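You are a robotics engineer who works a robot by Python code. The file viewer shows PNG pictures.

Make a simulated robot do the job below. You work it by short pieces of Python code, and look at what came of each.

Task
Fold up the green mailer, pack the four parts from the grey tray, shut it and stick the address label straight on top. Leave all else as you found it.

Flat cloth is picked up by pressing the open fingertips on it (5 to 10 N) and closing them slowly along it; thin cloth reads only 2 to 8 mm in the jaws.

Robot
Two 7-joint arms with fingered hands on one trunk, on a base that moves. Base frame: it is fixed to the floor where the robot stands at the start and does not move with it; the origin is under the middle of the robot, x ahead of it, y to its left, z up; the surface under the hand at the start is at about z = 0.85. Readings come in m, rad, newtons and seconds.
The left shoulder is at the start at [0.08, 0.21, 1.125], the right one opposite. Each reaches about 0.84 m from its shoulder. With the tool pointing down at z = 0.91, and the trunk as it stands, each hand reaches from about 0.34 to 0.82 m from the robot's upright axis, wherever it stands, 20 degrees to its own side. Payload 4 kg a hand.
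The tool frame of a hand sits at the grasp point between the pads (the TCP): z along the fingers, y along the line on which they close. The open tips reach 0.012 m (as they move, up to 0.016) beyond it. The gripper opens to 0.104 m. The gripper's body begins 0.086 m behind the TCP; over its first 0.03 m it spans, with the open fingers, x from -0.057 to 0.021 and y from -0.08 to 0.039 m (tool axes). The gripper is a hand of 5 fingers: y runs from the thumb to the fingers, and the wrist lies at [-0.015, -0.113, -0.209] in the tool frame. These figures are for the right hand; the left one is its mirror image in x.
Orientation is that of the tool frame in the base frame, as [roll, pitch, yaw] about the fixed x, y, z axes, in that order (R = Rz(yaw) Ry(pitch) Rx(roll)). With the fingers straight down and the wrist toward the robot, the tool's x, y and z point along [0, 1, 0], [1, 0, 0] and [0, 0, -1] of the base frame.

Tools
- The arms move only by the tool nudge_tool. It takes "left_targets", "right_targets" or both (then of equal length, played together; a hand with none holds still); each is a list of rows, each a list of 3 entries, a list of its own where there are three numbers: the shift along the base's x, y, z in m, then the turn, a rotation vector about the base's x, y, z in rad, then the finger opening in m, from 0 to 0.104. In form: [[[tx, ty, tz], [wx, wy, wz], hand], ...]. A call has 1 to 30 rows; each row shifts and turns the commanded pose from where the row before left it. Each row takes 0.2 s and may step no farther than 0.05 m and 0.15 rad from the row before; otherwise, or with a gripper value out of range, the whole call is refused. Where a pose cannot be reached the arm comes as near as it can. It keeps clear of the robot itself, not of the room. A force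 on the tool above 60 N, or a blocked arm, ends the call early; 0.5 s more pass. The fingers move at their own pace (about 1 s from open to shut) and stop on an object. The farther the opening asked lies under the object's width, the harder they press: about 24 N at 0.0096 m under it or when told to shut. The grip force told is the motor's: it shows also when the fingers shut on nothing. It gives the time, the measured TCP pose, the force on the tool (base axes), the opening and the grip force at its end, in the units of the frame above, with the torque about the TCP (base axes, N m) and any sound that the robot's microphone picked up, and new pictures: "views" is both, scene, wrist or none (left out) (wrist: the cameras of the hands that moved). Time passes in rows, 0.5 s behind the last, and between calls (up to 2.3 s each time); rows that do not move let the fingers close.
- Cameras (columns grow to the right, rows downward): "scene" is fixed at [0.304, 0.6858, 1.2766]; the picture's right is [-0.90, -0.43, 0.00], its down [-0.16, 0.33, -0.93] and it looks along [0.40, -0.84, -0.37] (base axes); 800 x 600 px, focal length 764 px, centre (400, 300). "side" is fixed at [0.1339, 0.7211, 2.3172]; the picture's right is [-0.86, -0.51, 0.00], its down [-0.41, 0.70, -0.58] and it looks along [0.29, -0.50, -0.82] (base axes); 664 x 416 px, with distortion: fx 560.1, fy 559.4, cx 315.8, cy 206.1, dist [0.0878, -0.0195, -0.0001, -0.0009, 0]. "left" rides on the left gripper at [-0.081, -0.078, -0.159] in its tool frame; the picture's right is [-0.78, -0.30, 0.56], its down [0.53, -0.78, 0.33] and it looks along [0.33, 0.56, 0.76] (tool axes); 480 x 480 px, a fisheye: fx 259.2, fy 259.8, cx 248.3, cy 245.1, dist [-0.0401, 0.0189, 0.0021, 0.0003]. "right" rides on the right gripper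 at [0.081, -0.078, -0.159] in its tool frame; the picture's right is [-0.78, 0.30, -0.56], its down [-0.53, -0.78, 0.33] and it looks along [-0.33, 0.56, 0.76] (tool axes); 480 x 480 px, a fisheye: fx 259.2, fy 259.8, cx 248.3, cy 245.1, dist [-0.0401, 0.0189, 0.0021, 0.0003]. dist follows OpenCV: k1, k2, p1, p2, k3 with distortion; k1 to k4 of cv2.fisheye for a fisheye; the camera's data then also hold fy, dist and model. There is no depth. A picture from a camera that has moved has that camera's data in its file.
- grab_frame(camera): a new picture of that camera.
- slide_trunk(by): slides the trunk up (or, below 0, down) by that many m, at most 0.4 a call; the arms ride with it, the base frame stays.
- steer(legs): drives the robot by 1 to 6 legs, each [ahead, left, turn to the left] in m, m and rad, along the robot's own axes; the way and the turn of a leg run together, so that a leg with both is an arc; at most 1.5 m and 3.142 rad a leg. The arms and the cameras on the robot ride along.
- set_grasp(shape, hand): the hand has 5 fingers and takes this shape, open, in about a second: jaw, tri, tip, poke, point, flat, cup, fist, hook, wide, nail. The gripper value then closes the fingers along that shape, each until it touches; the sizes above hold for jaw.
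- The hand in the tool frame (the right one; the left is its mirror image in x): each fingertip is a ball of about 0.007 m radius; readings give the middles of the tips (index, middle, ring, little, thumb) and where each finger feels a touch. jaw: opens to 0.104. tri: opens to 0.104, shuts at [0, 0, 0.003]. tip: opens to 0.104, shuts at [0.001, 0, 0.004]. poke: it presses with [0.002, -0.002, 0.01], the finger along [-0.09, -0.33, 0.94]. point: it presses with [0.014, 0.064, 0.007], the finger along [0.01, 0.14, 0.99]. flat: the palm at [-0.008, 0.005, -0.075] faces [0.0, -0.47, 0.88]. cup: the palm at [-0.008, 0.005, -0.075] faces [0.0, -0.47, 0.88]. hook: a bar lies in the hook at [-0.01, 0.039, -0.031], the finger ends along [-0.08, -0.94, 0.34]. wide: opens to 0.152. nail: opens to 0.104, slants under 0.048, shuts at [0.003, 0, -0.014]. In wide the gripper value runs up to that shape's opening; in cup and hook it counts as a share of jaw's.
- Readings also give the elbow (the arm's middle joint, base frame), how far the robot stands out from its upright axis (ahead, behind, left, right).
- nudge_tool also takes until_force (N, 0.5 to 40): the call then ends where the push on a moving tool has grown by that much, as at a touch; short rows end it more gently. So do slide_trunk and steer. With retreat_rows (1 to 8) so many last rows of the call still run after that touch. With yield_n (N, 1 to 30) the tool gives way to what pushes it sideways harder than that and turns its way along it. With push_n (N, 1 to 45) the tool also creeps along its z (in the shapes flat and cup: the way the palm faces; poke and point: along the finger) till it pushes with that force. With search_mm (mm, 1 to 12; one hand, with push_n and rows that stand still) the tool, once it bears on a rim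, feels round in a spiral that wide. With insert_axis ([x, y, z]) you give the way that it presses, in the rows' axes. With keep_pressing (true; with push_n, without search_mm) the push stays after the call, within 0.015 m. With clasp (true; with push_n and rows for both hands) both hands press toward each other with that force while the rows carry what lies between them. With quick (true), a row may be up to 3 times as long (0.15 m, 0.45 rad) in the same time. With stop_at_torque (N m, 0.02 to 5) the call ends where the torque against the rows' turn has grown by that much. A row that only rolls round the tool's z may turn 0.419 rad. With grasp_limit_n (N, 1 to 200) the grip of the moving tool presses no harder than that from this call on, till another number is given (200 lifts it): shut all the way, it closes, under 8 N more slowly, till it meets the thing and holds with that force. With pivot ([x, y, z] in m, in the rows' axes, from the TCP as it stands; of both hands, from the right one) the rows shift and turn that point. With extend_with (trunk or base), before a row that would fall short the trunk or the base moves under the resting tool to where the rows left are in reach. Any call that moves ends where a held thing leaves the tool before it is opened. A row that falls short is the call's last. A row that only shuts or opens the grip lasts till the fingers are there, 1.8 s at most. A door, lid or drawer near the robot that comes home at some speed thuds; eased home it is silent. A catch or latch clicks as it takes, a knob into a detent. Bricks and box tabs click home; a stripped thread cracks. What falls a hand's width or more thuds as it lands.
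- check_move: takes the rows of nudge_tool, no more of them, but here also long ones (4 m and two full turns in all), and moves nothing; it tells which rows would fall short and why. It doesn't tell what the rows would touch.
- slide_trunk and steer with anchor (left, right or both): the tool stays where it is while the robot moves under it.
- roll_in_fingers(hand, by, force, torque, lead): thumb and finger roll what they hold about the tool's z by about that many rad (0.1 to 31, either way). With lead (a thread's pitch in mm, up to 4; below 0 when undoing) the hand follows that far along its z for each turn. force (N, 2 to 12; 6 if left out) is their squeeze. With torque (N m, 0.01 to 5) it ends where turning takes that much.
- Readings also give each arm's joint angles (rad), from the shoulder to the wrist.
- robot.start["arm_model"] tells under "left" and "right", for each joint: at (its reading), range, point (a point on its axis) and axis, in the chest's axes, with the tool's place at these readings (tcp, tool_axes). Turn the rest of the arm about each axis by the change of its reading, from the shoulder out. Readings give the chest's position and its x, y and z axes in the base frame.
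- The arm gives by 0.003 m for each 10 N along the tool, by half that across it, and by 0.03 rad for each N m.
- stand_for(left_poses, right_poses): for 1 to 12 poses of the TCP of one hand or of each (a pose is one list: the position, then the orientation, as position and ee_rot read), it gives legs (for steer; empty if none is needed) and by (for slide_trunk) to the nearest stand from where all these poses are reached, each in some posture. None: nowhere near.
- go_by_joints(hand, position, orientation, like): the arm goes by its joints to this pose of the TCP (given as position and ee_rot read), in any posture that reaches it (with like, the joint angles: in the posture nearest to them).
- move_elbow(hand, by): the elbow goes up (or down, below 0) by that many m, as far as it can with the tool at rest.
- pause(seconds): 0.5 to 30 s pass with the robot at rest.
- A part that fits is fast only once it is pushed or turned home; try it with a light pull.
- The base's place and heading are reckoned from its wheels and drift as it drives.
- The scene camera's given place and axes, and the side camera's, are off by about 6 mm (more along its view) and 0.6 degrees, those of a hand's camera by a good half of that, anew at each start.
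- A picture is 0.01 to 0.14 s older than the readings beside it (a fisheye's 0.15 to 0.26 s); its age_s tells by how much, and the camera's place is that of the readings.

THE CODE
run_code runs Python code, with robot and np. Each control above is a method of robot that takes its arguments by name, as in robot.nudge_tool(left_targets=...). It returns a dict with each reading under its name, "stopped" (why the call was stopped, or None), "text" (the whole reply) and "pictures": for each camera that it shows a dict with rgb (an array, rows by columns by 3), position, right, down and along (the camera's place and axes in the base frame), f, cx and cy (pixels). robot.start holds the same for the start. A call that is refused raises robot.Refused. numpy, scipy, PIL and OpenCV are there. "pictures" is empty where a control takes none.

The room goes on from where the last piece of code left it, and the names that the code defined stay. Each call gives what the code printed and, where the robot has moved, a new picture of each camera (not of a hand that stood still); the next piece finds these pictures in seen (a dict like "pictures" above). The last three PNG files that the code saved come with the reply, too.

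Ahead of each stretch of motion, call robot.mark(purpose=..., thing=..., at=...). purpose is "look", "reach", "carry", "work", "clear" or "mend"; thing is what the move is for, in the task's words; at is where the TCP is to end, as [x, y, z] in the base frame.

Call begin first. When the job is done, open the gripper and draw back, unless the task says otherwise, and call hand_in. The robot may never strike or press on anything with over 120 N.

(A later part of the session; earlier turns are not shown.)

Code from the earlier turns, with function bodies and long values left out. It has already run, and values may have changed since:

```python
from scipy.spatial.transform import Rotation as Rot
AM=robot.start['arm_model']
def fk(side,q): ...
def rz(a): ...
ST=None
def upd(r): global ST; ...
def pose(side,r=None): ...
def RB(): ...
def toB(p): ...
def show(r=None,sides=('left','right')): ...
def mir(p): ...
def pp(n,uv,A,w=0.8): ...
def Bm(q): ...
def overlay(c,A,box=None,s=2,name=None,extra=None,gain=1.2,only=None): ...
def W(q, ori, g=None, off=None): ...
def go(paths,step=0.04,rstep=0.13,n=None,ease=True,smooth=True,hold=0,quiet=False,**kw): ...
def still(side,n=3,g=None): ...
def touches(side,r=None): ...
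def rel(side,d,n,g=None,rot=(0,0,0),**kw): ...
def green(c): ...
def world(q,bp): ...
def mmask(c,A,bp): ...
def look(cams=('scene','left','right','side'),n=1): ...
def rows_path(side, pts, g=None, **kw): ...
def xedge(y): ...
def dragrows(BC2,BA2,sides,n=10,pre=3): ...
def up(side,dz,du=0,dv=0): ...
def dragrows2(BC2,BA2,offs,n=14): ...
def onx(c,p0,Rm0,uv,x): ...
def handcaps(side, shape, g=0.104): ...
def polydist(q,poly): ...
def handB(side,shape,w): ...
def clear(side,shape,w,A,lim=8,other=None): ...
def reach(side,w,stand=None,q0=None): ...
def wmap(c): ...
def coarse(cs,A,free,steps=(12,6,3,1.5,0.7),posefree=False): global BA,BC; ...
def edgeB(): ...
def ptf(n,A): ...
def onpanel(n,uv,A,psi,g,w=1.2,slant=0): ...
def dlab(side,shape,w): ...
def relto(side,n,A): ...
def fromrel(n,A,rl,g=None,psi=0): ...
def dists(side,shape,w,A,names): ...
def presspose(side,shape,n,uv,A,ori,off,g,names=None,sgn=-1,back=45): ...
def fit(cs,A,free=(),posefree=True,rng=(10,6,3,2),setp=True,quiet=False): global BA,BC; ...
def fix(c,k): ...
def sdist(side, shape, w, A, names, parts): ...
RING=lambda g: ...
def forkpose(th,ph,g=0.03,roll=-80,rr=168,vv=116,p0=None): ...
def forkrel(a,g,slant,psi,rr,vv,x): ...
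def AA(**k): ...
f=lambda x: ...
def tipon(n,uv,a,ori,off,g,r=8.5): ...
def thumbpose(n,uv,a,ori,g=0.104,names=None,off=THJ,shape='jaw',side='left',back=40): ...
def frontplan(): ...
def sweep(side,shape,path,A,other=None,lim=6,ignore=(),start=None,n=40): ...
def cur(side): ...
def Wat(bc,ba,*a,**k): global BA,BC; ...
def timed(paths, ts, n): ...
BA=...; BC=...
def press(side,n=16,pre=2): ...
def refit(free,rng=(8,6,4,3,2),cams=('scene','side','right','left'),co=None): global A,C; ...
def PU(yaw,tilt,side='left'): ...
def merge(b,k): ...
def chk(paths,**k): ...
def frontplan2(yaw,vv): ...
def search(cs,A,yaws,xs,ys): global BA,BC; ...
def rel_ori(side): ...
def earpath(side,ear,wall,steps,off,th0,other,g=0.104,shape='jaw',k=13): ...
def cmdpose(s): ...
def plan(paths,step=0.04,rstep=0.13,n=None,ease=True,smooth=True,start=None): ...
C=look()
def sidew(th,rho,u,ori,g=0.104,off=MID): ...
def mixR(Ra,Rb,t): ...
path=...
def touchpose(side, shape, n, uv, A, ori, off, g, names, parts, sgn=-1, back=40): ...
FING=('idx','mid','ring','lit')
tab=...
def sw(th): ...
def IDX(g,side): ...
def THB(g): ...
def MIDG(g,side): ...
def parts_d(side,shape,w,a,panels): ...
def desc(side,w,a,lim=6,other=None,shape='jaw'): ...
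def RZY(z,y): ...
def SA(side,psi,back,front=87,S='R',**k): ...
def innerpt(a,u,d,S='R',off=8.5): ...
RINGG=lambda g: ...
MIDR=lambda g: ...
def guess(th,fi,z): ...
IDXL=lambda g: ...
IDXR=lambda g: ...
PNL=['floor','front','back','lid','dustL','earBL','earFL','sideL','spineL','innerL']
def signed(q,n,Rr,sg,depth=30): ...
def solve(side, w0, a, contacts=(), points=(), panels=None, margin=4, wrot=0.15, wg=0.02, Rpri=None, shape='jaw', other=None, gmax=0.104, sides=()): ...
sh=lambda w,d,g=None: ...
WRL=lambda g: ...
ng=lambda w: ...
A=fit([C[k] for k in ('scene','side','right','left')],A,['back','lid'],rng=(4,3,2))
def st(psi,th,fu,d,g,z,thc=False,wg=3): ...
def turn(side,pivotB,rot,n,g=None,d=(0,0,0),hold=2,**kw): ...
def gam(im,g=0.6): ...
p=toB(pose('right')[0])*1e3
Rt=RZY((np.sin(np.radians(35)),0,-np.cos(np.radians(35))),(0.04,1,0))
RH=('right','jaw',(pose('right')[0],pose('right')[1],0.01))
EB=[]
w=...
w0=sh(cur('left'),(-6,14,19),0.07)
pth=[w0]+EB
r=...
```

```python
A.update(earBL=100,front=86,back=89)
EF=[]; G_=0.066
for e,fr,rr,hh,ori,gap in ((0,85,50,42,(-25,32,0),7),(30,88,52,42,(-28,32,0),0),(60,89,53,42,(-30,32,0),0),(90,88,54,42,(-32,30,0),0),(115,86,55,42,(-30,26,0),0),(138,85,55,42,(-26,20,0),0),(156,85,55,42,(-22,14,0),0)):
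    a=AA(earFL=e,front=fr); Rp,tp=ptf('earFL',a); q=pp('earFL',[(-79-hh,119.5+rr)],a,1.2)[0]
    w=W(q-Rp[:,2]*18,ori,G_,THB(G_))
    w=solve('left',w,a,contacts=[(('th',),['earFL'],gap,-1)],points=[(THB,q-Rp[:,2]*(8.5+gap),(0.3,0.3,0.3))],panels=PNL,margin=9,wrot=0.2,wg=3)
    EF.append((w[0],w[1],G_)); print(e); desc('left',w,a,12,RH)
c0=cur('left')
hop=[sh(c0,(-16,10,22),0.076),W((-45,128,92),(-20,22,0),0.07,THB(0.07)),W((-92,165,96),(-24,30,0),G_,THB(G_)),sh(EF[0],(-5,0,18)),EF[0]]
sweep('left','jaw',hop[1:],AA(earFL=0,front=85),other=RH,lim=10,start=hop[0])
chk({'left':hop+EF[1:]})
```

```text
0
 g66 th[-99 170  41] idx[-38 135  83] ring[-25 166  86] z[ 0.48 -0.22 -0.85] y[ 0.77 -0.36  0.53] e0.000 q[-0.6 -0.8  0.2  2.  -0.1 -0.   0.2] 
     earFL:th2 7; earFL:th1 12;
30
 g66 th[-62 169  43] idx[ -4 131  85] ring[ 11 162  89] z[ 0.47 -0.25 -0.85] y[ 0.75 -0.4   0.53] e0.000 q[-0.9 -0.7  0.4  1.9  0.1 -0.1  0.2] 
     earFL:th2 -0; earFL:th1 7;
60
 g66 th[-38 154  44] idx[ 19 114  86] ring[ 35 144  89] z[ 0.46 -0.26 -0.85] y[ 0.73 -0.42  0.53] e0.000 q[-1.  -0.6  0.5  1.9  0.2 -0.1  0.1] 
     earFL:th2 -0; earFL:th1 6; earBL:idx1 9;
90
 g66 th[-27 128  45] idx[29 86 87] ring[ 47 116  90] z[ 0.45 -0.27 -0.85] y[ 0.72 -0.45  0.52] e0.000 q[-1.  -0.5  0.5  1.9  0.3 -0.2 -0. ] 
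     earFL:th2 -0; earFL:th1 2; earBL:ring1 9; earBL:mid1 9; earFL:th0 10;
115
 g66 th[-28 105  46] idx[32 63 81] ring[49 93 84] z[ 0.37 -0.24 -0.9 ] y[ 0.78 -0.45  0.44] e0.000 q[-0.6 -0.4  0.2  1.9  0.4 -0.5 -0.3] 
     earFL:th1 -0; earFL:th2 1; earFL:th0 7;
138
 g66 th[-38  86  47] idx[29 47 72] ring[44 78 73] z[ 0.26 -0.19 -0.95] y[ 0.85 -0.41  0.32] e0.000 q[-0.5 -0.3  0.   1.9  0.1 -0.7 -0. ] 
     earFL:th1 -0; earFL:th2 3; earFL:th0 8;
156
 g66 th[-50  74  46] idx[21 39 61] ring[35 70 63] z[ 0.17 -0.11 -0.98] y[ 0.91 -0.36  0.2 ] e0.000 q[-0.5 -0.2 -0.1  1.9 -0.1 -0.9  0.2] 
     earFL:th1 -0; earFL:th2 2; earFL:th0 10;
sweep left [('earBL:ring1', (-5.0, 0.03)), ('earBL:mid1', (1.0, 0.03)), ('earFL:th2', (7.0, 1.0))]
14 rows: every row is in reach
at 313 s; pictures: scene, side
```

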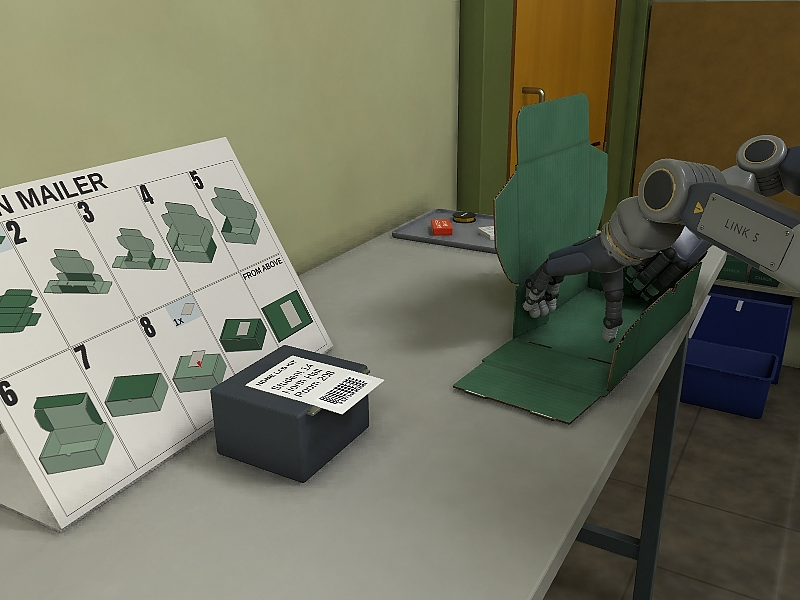

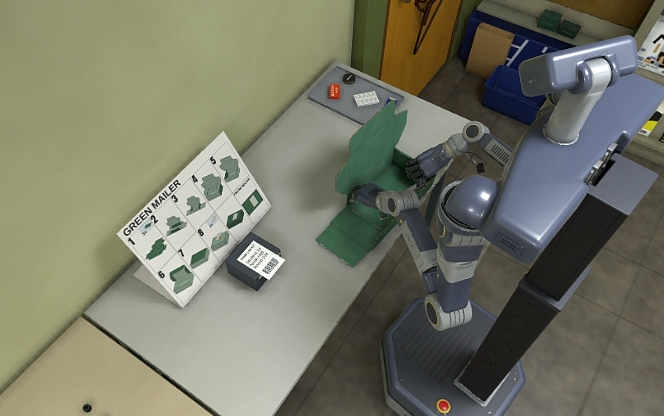

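```python
robot.mark(purpose='reach',thing='green mailer: left front ear',at=[float(x) for x in EF[0][0]])
r=go({'left':hop},step=0.025); 
if not r['stopped']:
    robot.mark(purpose='work',thing='green mailer: left front ear',at=[float(x) for x in EF[-1][0]])
    r=go({'left':EF[1:]},step=0.016,hold=2); touches('left')
    A.update(earFL=155)
    refit(['front','back','lid','earBL'],cams=('scene','side','right','left'))
    overlay(C['left'],A,s=2,name='left.png')
```

```text
t 314.9 stopped None chest z 1.3189
left jaw tcpB [-68.  155.1  65.8] F [ 1.4 -0.  -0.3] gap 0.0681 grip 0.0 idx [-37.6 133.7  83.5] thumb [-98.4 168.4  41.4] q [-0.62 -0.78  0.2   1.98 -0.2  -0.01  0.36]
  > right_touch: [[0.0074, 0.0057, 0.0042], [-0.0097, 0.0057, 0.0032], [-0.0262, 0.0076, -0.0003], [-0.042, 0.0077, -0.0124], [0.0013, -0.0027, 0.002]]
t 318.1 stopped None chest z 1.3179
left jaw tcpB [-12.7  59.2  55. ] F [ 1.  -0.  -0.8] gap 0.0682 grip 0.0 idx [22.4 37.9 59.1] thumb [-50.9  73.   43.8] q [-1.24 -0.26  0.55  1.91 -0.17 -0.88  0.46]
  > left_mean force: [1.04, -0.08, -0.1]
  > left_touch: [-, -, -, -, [-0.006, -0.0533, -0.0313]]
  > right_mean force: [-0.31, -1.55, 14.64]
  > right_touch: [[0.0061, 0.0055, 0.0029], [-0.0097, 0.0063, 0.0035], [-0.0268, 0.0065, -0.0016], [-0.0428, 0.0064, -0.0132], [0.0005, -0.0035, 0.0017]]
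touch [None, None, None, None, [-0.006, -0.0533, -0.0313]]
touch in box mm [array([-68.8,  76.6,  75. ])]
fit n 803 med 0.48 centre [ 0.4717 -0.3129] yaw -12.9 {'front': 85.6, 'back': 89.8, 'lid': -3.4, 'earBL': 80.9}
at 318 s; pictures: scene, left, side, left.png
```

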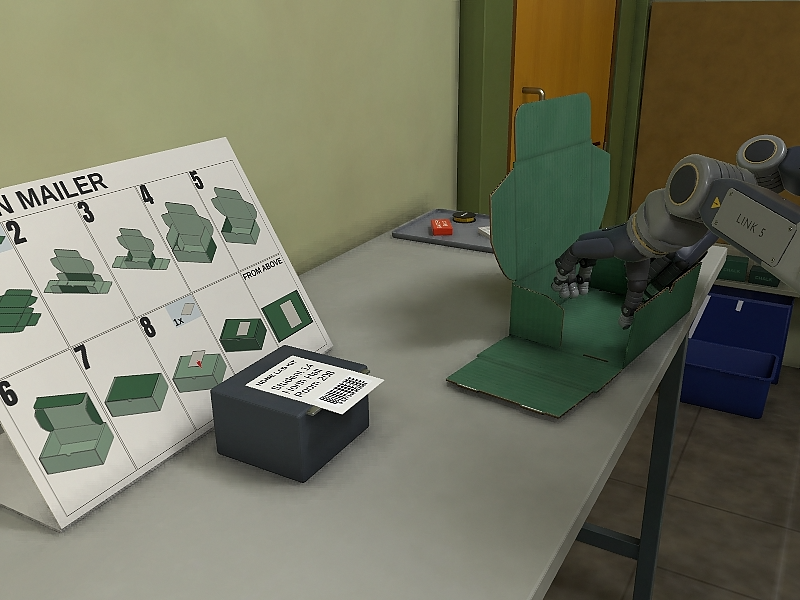

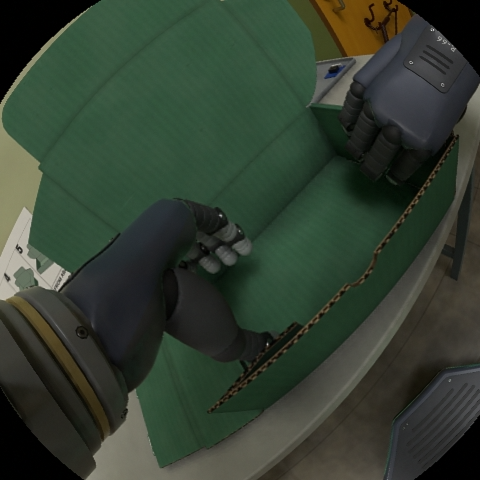

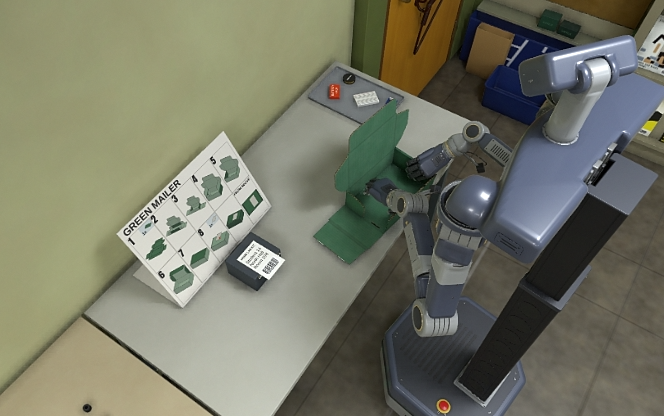

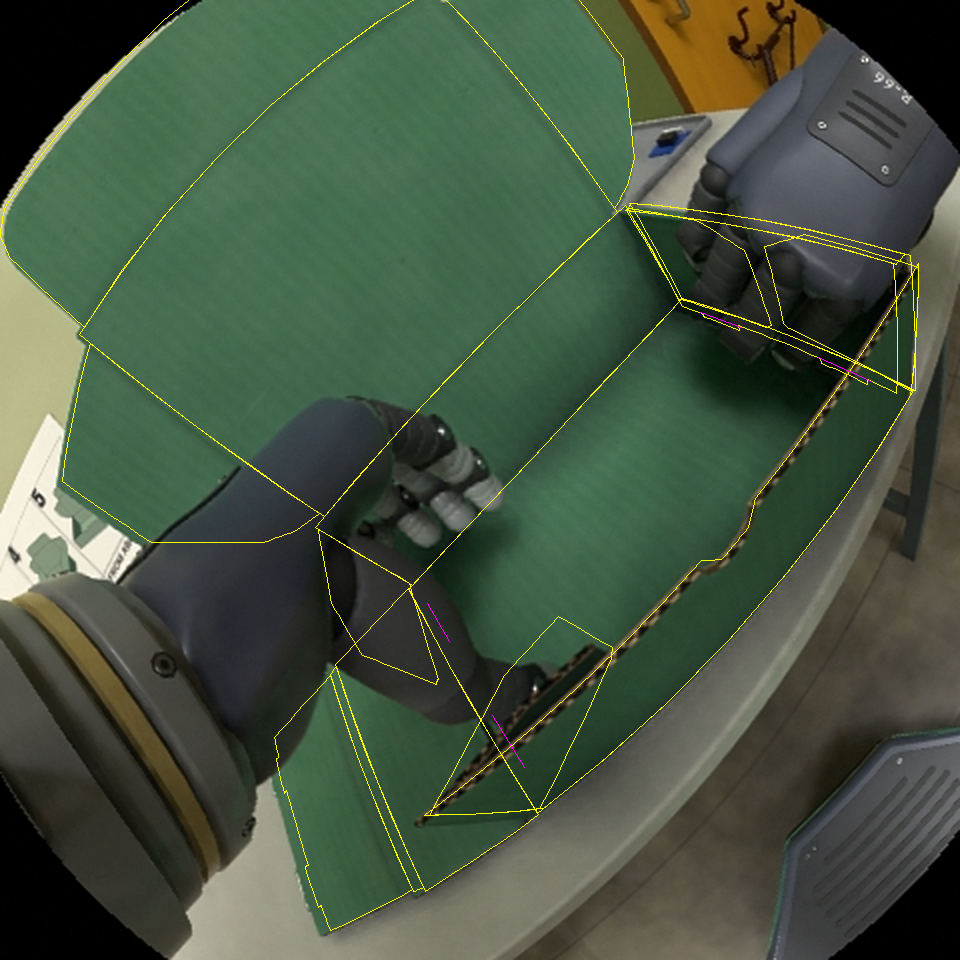

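```python
A.update(earBL=95,earFL=95,front=86,back=89,sideL=0,spineL=0,innerL=0)
BC0,BA0=BC.copy(),BA; pr=pose('right')[0][:2]
def boxafter(deg,dxy=(0,0)):
    c,s=np.cos(np.radians(deg)),np.sin(np.radians(deg)); return pr+np.array([[c,-s],[s,c]])@(BC0-pr)+np.array(dxy),BA0+np.radians(deg)
for deg in (12,14,16,18):
    BC,BA=boxafter(deg); h,d=edgeB(); print(deg,np.round(BC,3),round(np.degrees(BA),1),[round(h[0]+d[0]/d[1]*v) for v in (-123,0,123,183,277)])
BC,BA=boxafter(15.5)
PNL2=['floor','front','back','lid','dustL','tuck','sideL','spineL','innerL']; INL=['innerL','spineL']
MIDL=np.array([0.011,0.059,0.004]); MIDLG=lambda g:MIDG(g,'left')
def swl(th,g=0.104):
    u,yaw,tilt=[np.interp(th,tab[:,0],tab[:,i]) for i in (1,2,3)]
    return touchpose('left','jaw','sideL',(u,183),AA(sideL=th),PU(yaw,tilt,'left'),MIDLG(g),g,['sideL','spineL','innerL'],FING)[0]
for th in (10,36,64,78):
    w=swl(th); print(th,dlab('left','jaw',w)); desc('left',w,AA(sideL=th),10)
FO={}
for psi,u,d,zf,z in ((0,-20,42,48,(0.4,-0.9,0.0)),(25,-18,45,46,(0.4,-0.9,-0.2)),(55,-15,48,44,(0.38,-0.8,-0.45)),(90,-12,51,42,(0.35,-0.58,-0.75)),(120,-10,53,40,(0.32,-0.3,-0.9)),(145,-8,54,36,(0.3,-0.1,-0.95)),(161,-8,54,32,(0.3,0,-0.95))):
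    a=SA(90,psi,89,86,S='L'); t=innerpt(a,u,d,'L'); fi=np.array((u+3,137,zf+5)); w=guess(innerpt(a,u,d,'L',off=13),fi,z)
    w=solve('left',w,a,contacts=[(('th',),INL,0,-1),(FING,['sideL'],0,-1)],points=[(THB,t,(0.2,0.3,0.3)),(IDXL,(u+5,132,zf),(0.1,0.0,0.15))],panels=PNL2,margin=6,wrot=0.1)
    FO[psi]=w; print(psi,dlab('left','jaw',w)); desc('left',w,a,8)
BCp,BAp=BC.copy(),BA; BC,BA=BC0.copy(),BA0
```

```text
12 [ 0.447 -0.307] -0.9 [-80, -73, -67, -64, -59]
14 [ 0.443 -0.307] 1.1 [-80, -69, -59, -53, -45]
16 [ 0.439 -0.306] 3.1 [-80, -65, -50, -43, -32]
18 [ 0.434 -0.306] 5.1 [-81, -61, -42, -33, -18]
10 label 312
 g104 th[-93 209 117] idx[-62 199   2] ring[-80 170   1] z[ 0.85 -0.46  0.26] y[ 0.23 -0.13 -0.96] e0.523 q[-1.9  1.1  2.6  1.9  1.8 -1.8  0.8] 
     sideL:ring1 0; sideL:mid1 0; innerL:idx1 3; spineL:idx1 3; sideL:idx1 3; spineL:mid1 5;
36 label 303
 g104 th[-89 213 136] idx[-51 194  25] ring[-72 167  23] z[ 0.78 -0.53  0.34] y[ 0.28 -0.19 -0.94] e0.499 q[-1.9  1.   2.6  1.8  1.7 -2.   0.8] 
     sideL:ring1 0; sideL:mid1 5;
64 label 303
 g104 th[-71 198 161] idx[-40 177  47] ring[-66 154  45] z[ 0.69 -0.66  0.3 ] y[ 0.22 -0.21 -0.95] e0.464 q[-1.9  1.   2.6  2.   1.5 -2.   0.8] 
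     sideL:ring1 0; sideL:lit1 7; sideL:mid1 8;
78 label 279
 g104 th[-52 179 172] idx[-31 163  56] ring[-59 143  54] z[ 0.63 -0.75  0.21] y[ 0.14 -0.16 -0.98] e0.226 q[-1.2  1.   2.6  2.1  0.6 -2.   0.6] 
     sideL:ring1 0; sideL:lit1 5; sideL:mid1 8;
0 label 218
 g61 th[-20 132 124] idx[-14 141  48] ring[-46 131  46] z[ 0.38 -0.92 -0.09] y[ 0.01  0.1  -0.99] e0.041 q[-1.   1.1  2.6  2.1 -0.  -1.8  0.5] 
     innerL:th2 -0; sideL:ring1 -0; sideL:mid1 3; earFL:ring1 3; earFL:mid1 6;
25 label 249
 g71 th[-18 111 126] idx[-11 140  46] ring[-44 131  41] z[ 0.38 -0.88 -0.3 ] y[ 0.02  0.33 -0.94] e0.019 q[-1.2  1.3  2.6  2.2 -0.1 -1.4  0.6] 
     innerL:th2 -0; sideL:ring1 -0; sideL:mid1 2; earFL:ring1 3; earFL:mid1 6;
55 label 289
 g75 th[-16  86 116] idx[ -8 138  43] ring[-40 131  36] z[ 0.38 -0.76 -0.53] y[ 0.02  0.58 -0.82] e0.000 q[ 0.2 -0.4 -0.5  2.1 -0.1 -1.4  2.3] 
     innerL:th2 -0; sideL:ring1 -0; sideL:mid1 1; earFL:ring1 3; earFL:mid1 5; sideL:idx1 7; sideL:lit1 8;
90 label 304
 g68 th[-12  67  89] idx[ -5 135  42] ring[-38 131  34] z[ 0.35 -0.55 -0.76] y[ 0.02  0.81 -0.58] e0.000 q[-0.5 -0.1 -0.2  2.  -0.3 -1.8  2.7] 
     innerL:th2 -0; sideL:ring1 -0; sideL:mid1 0; earFL:ring1 3; earFL:mid1 4; sideL:idx1 4; sideL:lit1 5; earFL:idx1 7;
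120 label 308
 g54 th[-10  66  60] idx[ -3 133  40] ring[-36 132  32] z[ 0.32 -0.29 -0.9 ] y[ 0.02  0.95 -0.3 ] e0.000 q[-0.8  0.1  0.   1.7 -0.5 -2.   2.6] 
     innerL:th2 -0; sideL:mid1 0; sideL:ring1 1; sideL:idx1 1; earFL:mid1 4; sideL:lit1 4; earFL:ring1 4; earFL:idx1 6; earFL:lit1 7; earBL:idx1 7; spineL:lit0 7; sideL:lit0 8;
145 label 308
 g39 th[-9 78 38] idx[  0 131  35] ring[-33 134  27] z[ 0.3  -0.1  -0.95] y[ 0.05  0.99 -0.09] e0.023 q[-1.   0.2  0.2  1.5 -0.6 -2.   2.5] 
     innerL:th2 -0; sideL:idx1 0; sideL:mid1 0; sideL:ring1 2; earFL:mid1 4; sideL:lit1 4; earBL:idx1 4; earFL:idx1 5; earFL:ring1 6; spineL:idx0 6; spineL:lit0 6; sideL:idx0 6; sideL:lit0 6; earFL:lit1 8;
161 label 307
 g27 th[-9 90 29] idx[  1 131  30] ring[-32 135  22] z[ 0.32 -0.02 -0.95] y[0.09 1.   0.01] e0.026 q[-1.1  0.2  0.2  1.5 -0.7 -2.   2.5] 
     innerL:th2 -0; sideL:idx1 0; sideL:mid1 1; sideL:ring1 4; earBL:idx1 4; earFL:mid1 5; earFL:idx1 5; spineL:idx0 6; sideL:idx0 6; sideL:lit1 6; earFL:ring1 7; spineL:lit0 8;
at 318 s; pictures: none, as the robot has not moved
```

```python
print(np.round(np.array(AM['left']['range']).T,2))
def ik2(side,w,q0,stand=None):
    if stand is None: cp=np.array(ST['chest position']); h=ST['robot x, y, heading'][2]
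    else: cp=np.array(stand[:3]); h=stand[3]
    Rc=rz(np.degrees(h)); p=Rc.T@(w[0]-cp); Rm=Rc.T@w[1]; m=AM[side]; rg=np.array(m['range']); q=np.array(q0,float); mid=rg.mean(1); hw=(rg[:,1]-rg[:,0])/2
    for k in range(100):
        pp_,RR,P_,A_=fk(side,q); e=np.r_[p-pp_,0.3*Rot.from_matrix(Rm@RR.T).as_rotvec()]
        J=np.vstack([np.cross(A_,pp_-P_).T,0.3*A_.T]); Ji=J.T@np.linalg.inv(J@J.T+1e-4*np.eye(6))
        dq=Ji@e+((np.eye(7)-Ji@J)@(-0.15*((q-mid)/hw)**5) if k<80 else 0); dq*=min(1,0.2/(np.abs(dq).max()+1e-9)); q=np.clip(q+dq,rg[:,0],rg[:,1])
    return q,np.linalg.norm(e),cp+Rc@P_[3]
def reach2(side,ws,q0,stand=None):
    q=q0
    for w in ws:
        q,e,el=ik2(side,w,q,stand); print('   e%.3f'%e,np.round(q,1),'elbow',np.round(el,2))
for dy in (0,0.1):
    BC,BA=boxafter(15.5,(0.0067*dy/0.1,dy)); d=np.r_[BC-BCp,0]
    print('dy',dy); reach2('left',[swl(t) for t in (10,36,64,78)]+[(w[0]+d,w[1],w[2]) for w in FO.values()],[0.18,-0.73,0.4,1.61,1.82,-0.99,1.06])
BC,BA=BC0.copy(),BA0
```

```text
[[-1.87 -1.15 -2.57  0.03 -2.86 -2.01 -3.  ]
 [ 1.87  2.16  2.57  2.57  2.86  2.01  3.  ]]
dy 0
   e0.000 [ 0.9 -1.   0.1  1.7  1.6 -1.1  0.8] elbow [-0.01 -0.17  1.18]
   e0.000 [ 0.9 -1.   0.1  1.7  1.6 -1.2  0.8] elbow [-0.01 -0.16  1.16]
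   e0.000 [ 0.7 -0.9  0.1  1.9  1.5 -1.2  1. ] elbow [-0.03 -0.12  1.16]
   e0.000 [ 0.5 -0.9  0.   2.   1.3 -1.1  1.3] elbow [-0.04 -0.08  1.15]
   e0.000 [ 0.3 -0.6 -0.   2.1  0.8 -1.2  1.7] elbow [ 0.01 -0.02  1.08]
   e0.000 [ 0.5 -0.6 -0.3  2.2  0.3 -1.2  1.9] elbow [ 0.01 -0.04  1.08]
   e0.000 [ 0.8 -0.6 -0.8  2.1 -0.2 -1.3  2. ] elbow [ 0.02 -0.09  1.09]
   e0.000 [ 1.  -0.7 -1.2  2.  -0.8 -1.4  2.1] elbow [ 0.04 -0.13  1.1 ]
   e0.000 [ 1.2 -0.8 -1.4  1.7 -1.2 -1.5  2.1] elbow [ 0.06 -0.16  1.1 ]
   e0.000 [ 1.3 -0.8 -1.5  1.5 -1.4 -1.5  2.2] elbow [ 0.07 -0.17  1.11]
   e0.000 [ 1.3 -0.8 -1.5  1.5 -1.5 -1.5  2.2] elbow [ 0.07 -0.17  1.1 ]
dy 0.1
   e0.000 [ 0.8 -0.8  0.4  1.7  1.6 -1.3  1. ] elbow [ 0.01 -0.14  1.12]
   e0.000 [ 0.7 -0.8  0.4  1.7  1.7 -1.4  1. ] elbow [ 0.01 -0.11  1.11]
   e0.000 [ 0.5 -0.7  0.4  1.8  1.6 -1.4  1.2] elbow [-0.01 -0.08  1.11]
   e0.000 [ 0.4 -0.7  0.5  1.9  1.5 -1.3  1.3] elbow [-0.01 -0.05  1.1 ]
   e0.000 [-0.1 -0.6  0.6  2.   1.1 -1.3  1.6] elbow [0.02 0.04 1.08]
   e0.000 [-0.  -0.6  0.4  2.1  0.8 -1.3  1.8] elbow [0.02 0.03 1.07]
   e0.000 [ 0.2 -0.5 -0.   2.2  0.2 -1.4  1.9] elbow [ 0.03 -0.    1.06]
   e0.000 [ 0.7 -0.5 -0.7  2.2 -0.4 -1.5  1.9] elbow [ 0.05 -0.06  1.06]
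   e0.000 [ 1.  -0.7 -1.1  2.  -1.  -1.4  1.9] elbow [ 0.05 -0.13  1.09]
   e0.000 [ 1.1 -0.7 -1.2  1.8 -1.2 -1.4  2. ] elbow [ 0.06 -0.14  1.09]
   e0.000 [ 1.1 -0.6 -1.2  1.8 -1.3 -1.4  2. ] elbow [ 0.06 -0.13  1.08]
at 318 s; pictures: none, as the robot has not moved
```

```python
BCt,BAt=np.array([0.4485,-0.165]),np.radians(2.6)
BC,BA=BCt.copy(),BAt; h,d=edgeB(); print([round(h[0]+d[0]/d[1]*v) for v in (-123,0,123,183,277)])
tab=np.array([(8,-69,66,15),(20,-68,64,17),(35,-60,60,20),(55,-56,54,20),(75,-46,46,14),(88,-34,38,4),(106,-24,28,0)],float)
def plan_left():
    Rb=PU(66,15,'left')
    pre=[W((-104,203,-8),Rb,0.104,MIDL),W((-92,195,-12),Rb,0.104,MIDL)]
    rise=[W((-70,184,-11),Rb,0.104,MIDL)]+[swl(t) for t in (10,22,36,50,64,77,87)]
    roll=[]
    for psi,hz,u,g,z,y in ((0,68,-28,0.09,(0.5,-0.86,-0.05),(0.55,0.3,-0.78)),(1,88,-26,0.08,(0.42,-0.9,-0.1),(0.9,0.42,0.0)),(4,108,-26,0.072,(0.42,-0.86,-0.28),(0.8,0.2,0.55))):
        a=SA(88,psi,89,86,S='L'); w=W((u,150,hz),RZY(z,y),g,MIDLG(g))
        w=solve('left',w,a,contacts=[(FING,['sideL']+INL,0,-1)],points=[(MIDLG,(u,133,hz),(0.3,0,0.3))],panels=PNL2,margin=8,wrot=0.3,wg=3); roll.append((w[0],w[1],g)); desc('left',w,a,10)
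    fold=[]; g=0.072
    for psi,u,d,z,y,thc in ((15,-24,42,(0.42,-0.78,-0.45),(0.55,-0.17,0.8),0),(40,-21,46,(0.36,-0.72,-0.6),(0.42,-0.45,0.78),0),(68,-18,49,(0.3,-0.6,-0.74),(0.36,-0.66,0.66),0),(95,-14,52,(0.22,-0.45,-0.86),(0.34,-0.8,0.5),1),(118,-10,53,(0.15,-0.3,-0.94),(0.33,-0.88,0.33),1),(140,-6,52,(0.1,-0.12,-1),(0.25,-0.96,0.14),1)):
        a=SA(90,psi,89,86,S='L'); t=innerpt(a,u,d,'L'); g={118:0.062,140:0.045}.get(psi,0.072)
        w=W(innerpt(a,u,d,'L',off=14),RZY(z,y),g,MIDLG(g))
        w=solve('left',w,a,contacts=[(FING,INL,0,-1)]+([(('th',),['sideL'],0,-1)] if thc else []),points=[(MIDLG,t,(0.2,0.25,0.25))],panels=PNL2,margin=5,wrot=0.15,wg=3 if psi<100 else 0.03,sides=[] if thc else [(('th',),['sideL'],-1)]); fold.append(w); print(psi); desc('left',w,a,7)
    return pre,rise,roll,fold
pre,rise,roll,fold=plan_left()
BC,BA=BC0.copy(),BA0
c0=cur('left'); out1=[sh(c0,(12,16,22)),sh(c0,(8,40,62),0.08)]
mid1=(np.array([0.37,0.0,1.0]),mixR(c0[1],pre[0][1],0.3),0.104); mid2=(np.array([0.33,0.05,0.96]),mixR(c0[1],pre[0][1],0.75),0.104)
print(np.degrees(np.linalg.norm(Rot.from_matrix(pre[0][1]@c0[1].T).as_rotvec())))
chk({'left':out1+[mid1,mid2]+pre+rise+roll+fold})
```

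```text
[-79, -66, -52, -45, -34]
 g90 th[-85 102 152] idx[-20 142  80] ring[-43 133  56] z[ 0.51 -0.86 -0.04] y[ 0.57  0.37 -0.73] e0.127 q[-0.7  0.8  2.6  2.1  0.5 -2.  -0.2] 
     sideL:ring1 -0; sideL:mid1 2; spineL:mid1 3; earFL:ring1 5; earFL:mid1 7; innerL:th1 8; spineL:idx1 8; innerL:idx1 8; innerL:mid1 8; sideL:idx1 9; sideL:lit1 10;
 g80 th[-112   96   99] idx[-26 135 105] ring[-27 141  71] z[ 0.42 -0.9  -0.1 ] y[0.91 0.42 0.  ] e0.000 q[-0.5 -1.   0.2  1.7  0.2  0.8  1.5] 
     innerL:idx1 -0; innerL:mid1 1; spineL:mid1 3; sideL:ring1 7; spineL:ring1 7; sideL:mid1 8; innerL:ring1 10;
 g72 th[-101  118   69] idx[-34 133 122] ring[-20 151  96] z[ 0.42 -0.86 -0.28] y[0.8  0.21 0.56] e0.000 q[-0.5 -0.9  0.3  1.5 -0.   1.1  1.2] 
     innerL:idx1 0; innerL:mid1 7; earFL:th2 8; front:th2 9;
15
 g72 th[-82 137  61] idx[-37 117 133] ring[-12 137 122] z[ 0.35 -0.83 -0.43] y[ 0.56 -0.18  0.81] e0.000 q[-0.7 -0.9  0.5  1.5 -0.2  1.2  0.9] 
     innerL:idx1 -0; sideL:th2 5; innerL:mid1 6;
40
 g72 th[-68 137  60] idx[-36  93 128] ring[ -7 111 125] z[ 0.3  -0.74 -0.6 ] y[ 0.42 -0.47  0.78] e0.000 q[-0.9 -1.   0.6  1.6 -0.3  1.   0.8] 
     innerL:idx1 -0; innerL:mid1 4; sideL:th2 5;
68
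 g72 th[-57 137  55] idx[-34  72 109] ring[ -3  87 111] z[ 0.25 -0.57 -0.78] y[ 0.33 -0.71  0.62] e0.000 q[-1.1 -1.1  0.6  1.8 -0.3  0.7  0.8] 
     innerL:idx1 -0; innerL:mid1 2; sideL:th2 5;
95
 g72 th[-53 132  42] idx[-30  59  84] ring[ 1 73 88] z[ 0.22 -0.45 -0.87] y[ 0.33 -0.8   0.5 ] e0.000 q[ 0.2 -0.4  0.5  1.9  1.3 -1.5 -1.7] 
     sideL:th2 -0; innerL:mid1 -0; innerL:idx1 1; earFL:th2 3; innerL:ring1 4; sideL:th1 5;
118
 g63 th[-46 132  36] idx[-26  60  61] ring[ 6 73 66] z[ 0.15 -0.3  -0.94] y[ 0.33 -0.88  0.33] e0.000 q[ 0.1 -0.4  0.5  1.9  1.2 -1.5 -1.6] 
     innerL:mid1 -0; sideL:th2 -0; innerL:ring1 1; innerL:idx1 3; sideL:th1 3; earFL:th2 3; spineL:th1 6; earFL:th1 6; spineL:th0 7; sideL:th0 7;
140
 g45 th[-31 132  36] idx[-23  73  43] ring[10 81 48] z[ 0.08 -0.13 -0.99] y[ 0.24 -0.96  0.14] e0.000 q[-0.1 -0.3  0.5  1.9  0.9 -1.5 -1.5] 
     innerL:mid1 -0; sideL:th2 0; innerL:ring1 0; innerL:idx1 3; sideL:th1 3; earFL:th2 4; spineL:th0 5; spineL:th1 5; sideL:th0 5; innerL:lit1 6; earFL:th1 7;
175.40004498624944
72 rows: left hand would fall short: row 5, 6, 7, 8, 9, 10, 11, 12, 13, 14, 15 (row 5: the arm would meet the robot's body; short by 0.022 m and 0.314 rad; another posture of the arm reaches the last pose; with extend_with the robot looks for a place from which the rows are in reach)
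at 318 s; pictures: scene, side
```

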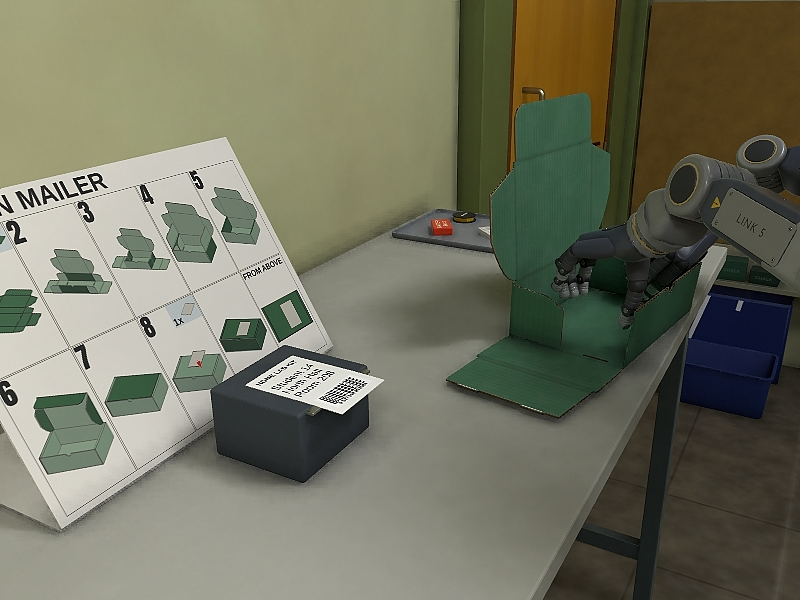

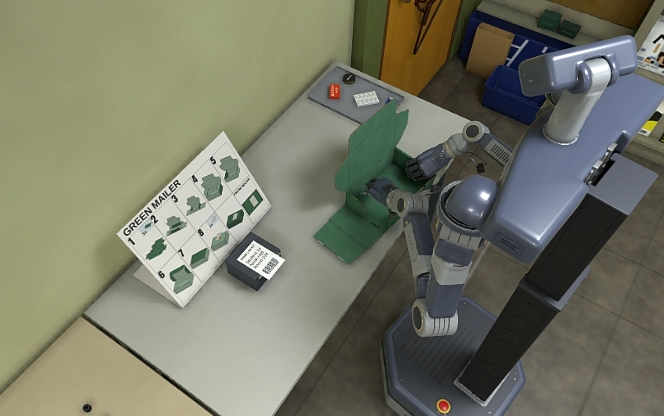

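```python
print(np.round(mid1[1][:,1:].T,2),np.round(mid2[1][:,1:].T,2))
import io,contextlib
def chk2(paths,**k):
    rows=plan(paths,**k); N=len(list(rows.values())[0]); m=int(np.ceil(N/30)); rows={a:merge(b,m) for a,b in rows.items()}
    t=robot.check_move(**rows)['text'].split('\n')[0]; return N,m,t[:230]
for dy,y0 in ((0,54),(-0.05,54),(0,45)):
    BC,BA=BCt+np.array([0.0667*dy,dy]),BAt
    tab=np.array([(8,-69,y0,15),(20,-68,y0,17),(35,-60,y0-4,20),(55,-56,y0-8,20),(75,-46,38,14),(88,-34,32,4),(106,-24,28,0)],float)
    Rb=PU(y0,15,'left'); pre=[W((-104,207,-8),Rb,0.104,MIDL),W((-92,197,-12),Rb,0.104,MIDL)]; rise=[swl(t) for t in (10,36,64,87)]
    m1=W((-45,170,135),RZY((0.45,-0.35,-0.8),(0.75,0.65,0.1)),0.104); m2=W((-95,210,110),RZY((0.75,-0.5,-0.35),(0.3,0.8,-0.5)),0.104)
    BC,BA=BC0.copy(),BA0
    print(dy,y0,chk2({'left':out1+[m1]}),'\n',chk2({'left':out1+[m1,m2]}),'\n',chk2({'left':out1+[m1,m2]+pre+rise}))
```

```text
[[ 0.43 -0.9  -0.08]
 [ 0.55  0.33 -0.77]] [[ 0.09 -0.56 -0.82]
 [ 0.99  0.13  0.02]]
0 54 (15, 1, 'every row is in reach') 
 (24, 1, "left hand would fall short: row 16, 17, 18, 19, 20, 21, 22, 23 (row 16: the arm would meet the robot's body; short by 0.003 m and 0.035 rad; another posture of the arm reaches the last pose; with extend_with the robot looks for a ") 
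 (40, 2, 'left hand would fall short: row 8, 9, 10, 11, 12, 13, 14, 15 (row 8: joint 2 at its end (1 is at the shoulder); short by 0.003 m and 0.035 rad; another posture of the arm reaches the last pose; with extend_with the robot looks for')
-0.05 54 (15, 1, 'every row is in reach') 
 (24, 1, 'left hand would fall short: row 19, 20, 21, 22, 23 (row 19: joint 2, 7 at its end (1 is at the shoulder); short by 0.004 m and 0.052 rad; another posture of the arm reaches the last pose; with extend_with the robot looks for a pla') 
 (40, 2, 'left hand would fall short: row 10, 11, 12, 13, 14, 15, 16, 17, 18, 19, 20 (row 10: joint 2, 7 at its end (1 is at the shoulder); short by 0.011 m and 0.14 rad; another posture of the arm reaches the last pose; with extend_with th')
0 45 (15, 1, 'every row is in reach') 
 (24, 1, "left hand would fall short: row 16, 17, 18, 19, 20, 21, 22, 23 (row 16: the arm would meet the robot's body; short by 0.003 m and 0.035 rad; another posture of the arm reaches the last pose; with extend_with the robot looks for a ") 
 (39, 2, "left hand would fall short: row 8, 9, 10, 11, 12, 13, 14 (row 8: the arm would meet the robot's body; short by 0.003 m and 0.035 rad; another posture of the arm reaches the last pose; with extend_with the robot looks for a place f")
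at 318 s; pictures: scene, side
```

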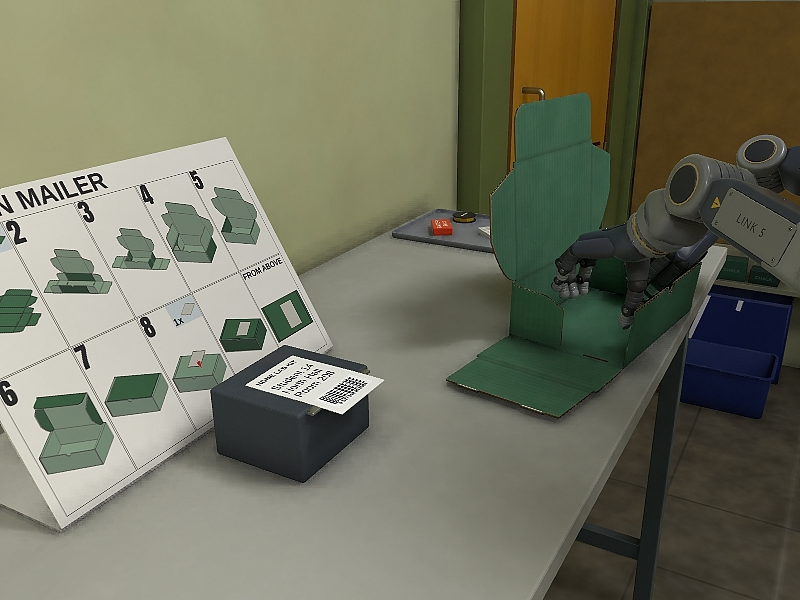

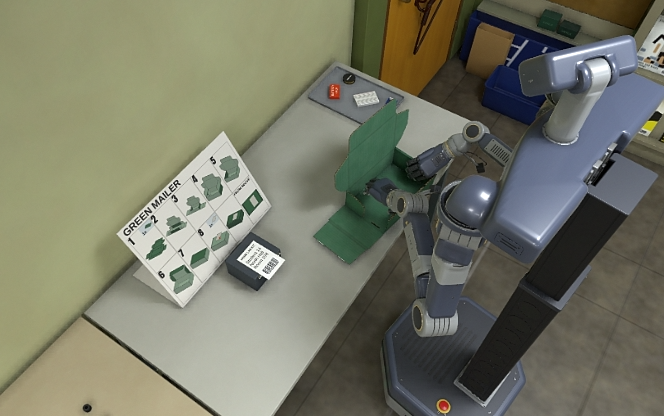

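```python
def mirror(w):
    x,y,h=ST['robot x, y, heading']; Rc=rz(np.degrees(h)); o=np.array([x,y,0]); M=Rc@np.diag([1,-1,1])@Rc.T
    return (o+M@(w[0]-o),M@w[1]@np.diag([-1,1,1]),w[2])
mp=[mirror(w) for w in path]
BC,BA=BCt.copy(),BAt
for w in mp: print(np.round(toB(w[0])*1e3),np.round((RB().T@w[1])[:,2],2),np.round((RB().T@w[1])[:,1],2))
BC,BA=BC0.copy(),BA0
print(chk2({'left':out1+mp[1:]}))
for dy,y0 in ((0,48),(-0.04,48),(-0.04,40)):
    BC,BA=BCt+np.array([0.0667*dy,dy]),BAt
    tab=np.array([(8,-69,y0,15),(20,-68,y0,17),(35,-60,y0-2,20),(55,-56,y0-6,20),(75,-46,34,14),(88,-34,28,4),(106,-24,28,0)],float)
    Rb=PU(y0,15,'left'); pre=[W((-104,207,-8),Rb,0.104,MIDL),W((-92,197,-12),Rb,0.104,MIDL)]; rise=[swl(t) for t in (10,36,64,87)]
    m1=(Bm((-20,165,135)),mp[2][1],0.104); m2=(Bm((-75,215,105)),mp[3][1],0.104)
    BC,BA=BC0.copy(),BA0
    print(dy,y0,chk2({'left':out1+[m1,m2]}),'\n',chk2({'left':out1+[m1,m2]+pre+rise}))
```

```text
[ 38. -10. 104.] [ 0.37 -0.28 -0.88] [ 0.7  -0.53  0.47]
[ 37.  26. 128.] [ 0.37 -0.23 -0.9 ] [ 0.76 -0.48  0.44]
[-16. 107. 125.] [ 0.13 -0.78 -0.62] [0.99 0.15 0.02]
[-42. 140.  90.] [ 0.47 -0.87  0.12] [ 0.51  0.16 -0.85]
[-47. 151.  48.] [ 0.74 -0.63  0.26] [ 0.2  -0.17 -0.97]
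[-37. 141.  44.] [ 0.74 -0.63  0.26] [ 0.2  -0.17 -0.97]
(33, 2, 'every row is in reach')
0 48 (25, 1, 'every row is in reach') 
 (36, 2, 'every row is in reach')
-0.04 48 (25, 1, 'every row is in reach') 
 (36, 2, 'every row is in reach')
-0.04 40 (25, 1, 'every row is in reach') 
 (35, 2, 'every row is in reach')
at 318 s; pictures: scene, side
```

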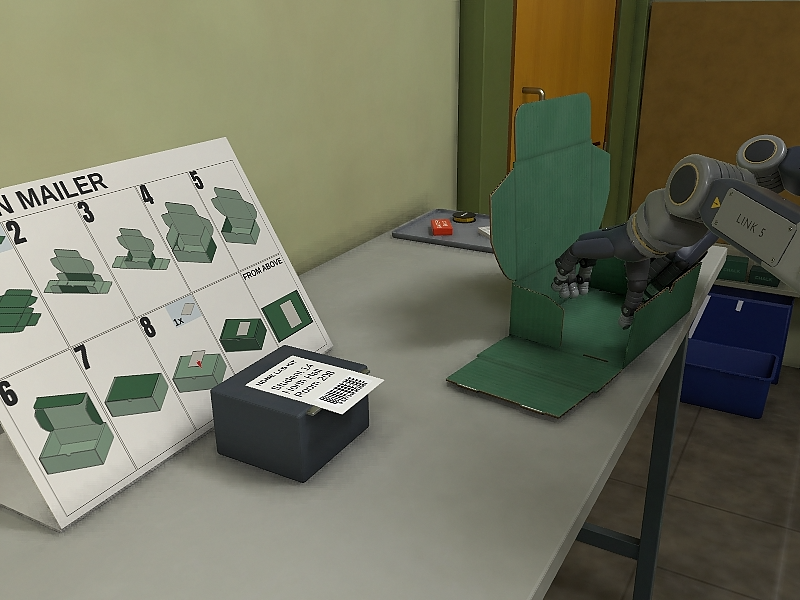

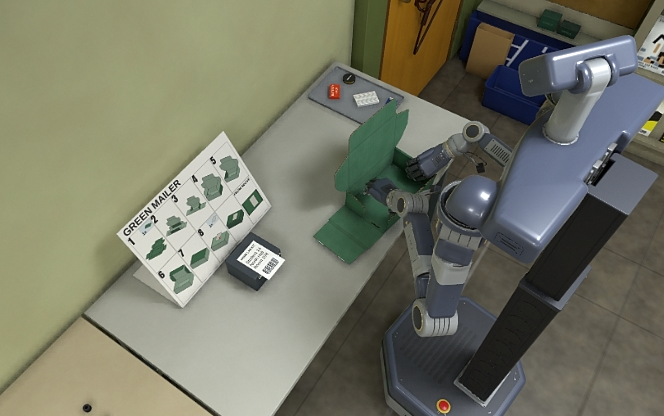

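```python
BCt=np.array([0.4452,-0.215]); BC,BA=BCt.copy(),BAt
tab=np.array([(8,-69,52,15),(20,-68,52,17),(35,-60,50,20),(55,-56,45,20),(75,-46,36,14),(88,-34,28,4),(106,-24,28,0)],float)
def plan_left(y0=52,verbose=True):
    Rb=PU(y0,15,'left')
    pre=[W((-104,209,-8),Rb,0.104,MIDL),W((-93,199,-12),Rb,0.104,MIDL)]
    rise=[W((-69,184,-11),Rb,0.104,MIDL)]+[swl(t) for t in (10,22,36,50,64,77,87)]
    if verbose:
        print(clear('left','jaw',rise[0],A,9))
        for t,w in zip((10,22,36,50,64,77,87),rise[1:]): print(t,clear('left','jaw',w,AA(sideL=t),9))
    roll=[]
    for psi,hz,u,g,z,y in ((0,72,-26,0.09,(0.38,-0.92,-0.08),(0.58,0.3,-0.76)),(1,92,-24,0.08,(0.3,-0.93,-0.2),(0.95,0.3,0.0)),(4,110,-24,0.072,(0.32,-0.88,-0.35),(0.82,0.08,0.55))):
        a=SA(88,psi,89,86,S='L'); w=W((u,150,hz),RZY(z,y),g,MIDLG(g))
        w=solve('left',w,a,contacts=[(FING,['sideL']+INL,0,-1)],points=[(MIDLG,(u,133,hz),(0.3,0,0.3))],panels=PNL2,margin=8,wrot=0.3,wg=3); roll.append((w[0],w[1],g))
        if verbose: desc('left',w,a,10)
    fold=[]
    for psi,u,d,z,y,thc in ((15,-22,42,(0.32,-0.82,-0.47),(0.55,-0.22,0.8),0),(40,-20,46,(0.28,-0.74,-0.6),(0.42,-0.47,0.78),0),(68,-17,49,(0.24,-0.6,-0.76),(0.36,-0.68,0.66),0),(95,-13,52,(0.18,-0.45,-0.87),(0.34,-0.8,0.5),1),(118,-9,53,(0.14,-0.3,-0.94),(0.33,-0.88,0.33),1),(140,-5,52,(0.1,-0.12,-1),(0.25,-0.96,0.14),1)):
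        a=SA(90,psi,89,86,S='L'); t=innerpt(a,u,d,'L'); g={118:0.062,140:0.045}.get(psi,0.072)
        w=W(innerpt(a,u,d,'L',off=14),RZY(z,y),g,MIDLG(g))
        w=solve('left',w,a,contacts=[(FING,INL,0,-1)]+([(('th',),['sideL'],0,-1)] if thc else []),points=[(MIDLG,t,(0.2,0.25,0.25))],panels=PNL2,margin=5,wrot=0.15,wg=3 if psi<100 else 0.03,sides=[] if thc else [(('th',),['sideL'],-1)]); fold.append((w[0],w[1],0.072 if psi<100 else w[2]))
        if verbose: print(psi); desc('left',w,a,6)
    return pre,rise,roll,fold
pre,rise,roll,fold=plan_left()
m1=(Bm((-25,175,140)),mp[2][1],0.104); m2=(Bm((-78,218,108)),mp[3][1],0.104)
RHW=W((-2,-28,9.5),(80,-8,0),0.104,MIDG(0.104,'right')); desc('right',RHW,A,10)
BC,BA=BC0.copy(),BA0
def withbox(w,bc,ba):
    R_=rz(np.degrees(ba-BA)); return (np.r_[bc,0]+R_@(w[0]-np.r_[BC,0]),R_@w[1],w[2])
RS=withbox(sh(cur('right'),(0,0,1.5)),BCt,BAt)
print(chk2({'left':out1+[m1,m2]+pre+rise+roll+fold})); print(chk2({'right':[RS,RHW]}))
```

```text
innerL:idx1 1; spineL:idx1 2; sideL:mid1 3; sideL:idx1 4; spineL:mid1 5; sideL:ring1 6; table:idx1 8; innerL:mid1 8;
10 sideL:mid1 0; sideL:ring1 0; innerL:idx1 2; spineL:idx1 2; sideL:idx1 3; spineL:mid1 3; innerL:mid1 8; table:idx1 8;
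22 sideL:ring1 0; sideL:mid1 2; spineL:mid1 7; sideL:idx1 8; spineL:idx1 8;
36 sideL:ring1 0; sideL:mid1 4;
50 sideL:ring1 0; sideL:mid1 6;
64 sideL:ring1 -0; sideL:mid1 7; sideL:lit1 9;
77 sideL:ring1 0; sideL:mid1 6; sideL:lit1 8;
87 sideL:ring1 -0; sideL:mid1 5;
 g90 th[-89 106 155] idx[-18 139  84] ring[-41 134  60] z[ 0.38 -0.92 -0.06] y[ 0.63  0.31 -0.71] e0.166 q[-0.9  0.9  2.6  2.1  0.6 -2.  -0.2] 
     sideL:mid1 -0; spineL:mid1 0; sideL:ring1 0; innerL:mid1 4; innerL:idx1 4; spineL:idx1 5; earFL:ring1 6; earFL:mid1 6; sideL:idx1 8; innerL:th1 8; spineL:ring1 9;
 g80 th[-114  108  103] idx[-23 135 109] ring[-25 144  76] z[ 0.3  -0.93 -0.2 ] y[0.95 0.31 0.  ] e0.000 q[-0.6 -1.   0.2  1.8  0.2  0.6  1.4] 
     innerL:idx1 -0; innerL:mid1 3; spineL:mid1 7;
 g72 th[-102  129   71] idx[-32 133 123] ring[-17 151  99] z[ 0.32 -0.88 -0.35] y[0.83 0.08 0.56] e0.000 q[-0.6 -0.9  0.3  1.6 -0.   0.9  1.1] 
     innerL:idx1 0; innerL:mid1 7;
15
 g72 th[-80 141  62] idx[-36 117 133] ring[ -9 135 121] z[ 0.27 -0.86 -0.44] y[ 0.56 -0.24  0.8 ] e0.000 q[-0.8 -0.9  0.5  1.6 -0.2  1.1  0.9] 
     innerL:idx1 -0; innerL:mid1 5;
40
 g72 th[-67 137  60] idx[-35  93 128] ring[ -6 110 123] z[ 0.24 -0.76 -0.6 ] y[ 0.42 -0.47  0.77] e0.000 q[-0.9 -1.   0.5  1.7 -0.3  0.9  0.8] 
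     innerL:idx1 -0; innerL:mid1 3; sideL:th2 5;
68
 g72 th[-57 137  56] idx[-33  72 109] ring[ -2  86 110] z[ 0.21 -0.58 -0.79] y[ 0.34 -0.71  0.61] e0.000 q[-1.2 -1.1  0.6  1.8 -0.3  0.5  0.8] 
     innerL:idx1 -0; innerL:mid1 1; sideL:th2 5;
95
 g72 th[-53 132  43] idx[-29  59  84] ring[ 2 73 87] z[ 0.18 -0.45 -0.87] y[ 0.34 -0.8   0.49] e0.000 q[-1.4 -1.1  0.6  1.9 -0.1  0.3  0.7] 
     innerL:mid1 -0; sideL:th2 -0; innerL:idx1 1; innerL:ring1 3; earFL:th2 3; sideL:th1 5;
118
 g63 th[-45 132  37] idx[-25  61  61] ring[ 7 73 65] z[ 0.14 -0.3  -0.94] y[ 0.33 -0.88  0.33] e0.000 q[-0.1 -0.5  0.4  2.   1.1 -1.2 -1.4] 
     innerL:mid1 -0; sideL:th2 -0; innerL:ring1 1; innerL:idx1 3; sideL:th1 3; earFL:th2 3;
140
 g45 th[-30 132  36] idx[-22  73  43] ring[11 81 48] z[ 0.08 -0.13 -0.99] y[ 0.24 -0.96  0.14] e0.000 q[-0.2 -0.3  0.4  2.   0.9 -1.4 -1.3] 
     innerL:mid1 -0; sideL:th2 0; innerL:ring1 0; innerL:idx1 3; sideL:th1 3; earFL:th2 4; spineL:th0 5; spineL:th1 5; sideL:th0 5; innerL:lit1 6;
 g104 th[ -33 -142   28] idx[-19 -25  10] ring[ 15 -29  13] z[-0.02 -0.14 -0.99] y[ 0.17  0.98 -0.14] e0.000 q[ 0.2  0.2 -0.6  1.6  0.6 -1.6 -1.2] 
     innerR:th0 -15; spineR:th0 -15; earFR:th0 -13; sideR:th1 -11; earFR:th1 -11; innerR:th1 -11; spineR:th1 -11; sideR:th0 -10; sideR:th2 -1; floor:mid1 -0; floor:idx1 1; table:mid1 2; earFR:th2 2; table:idx1 3; floor:ring1 3; innerR:th2 5; table:ring1 6;
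(71, 3, 'every row is in reach')
(9, 1, 'every row is in reach')
at 318 s; pictures: scene, side
```

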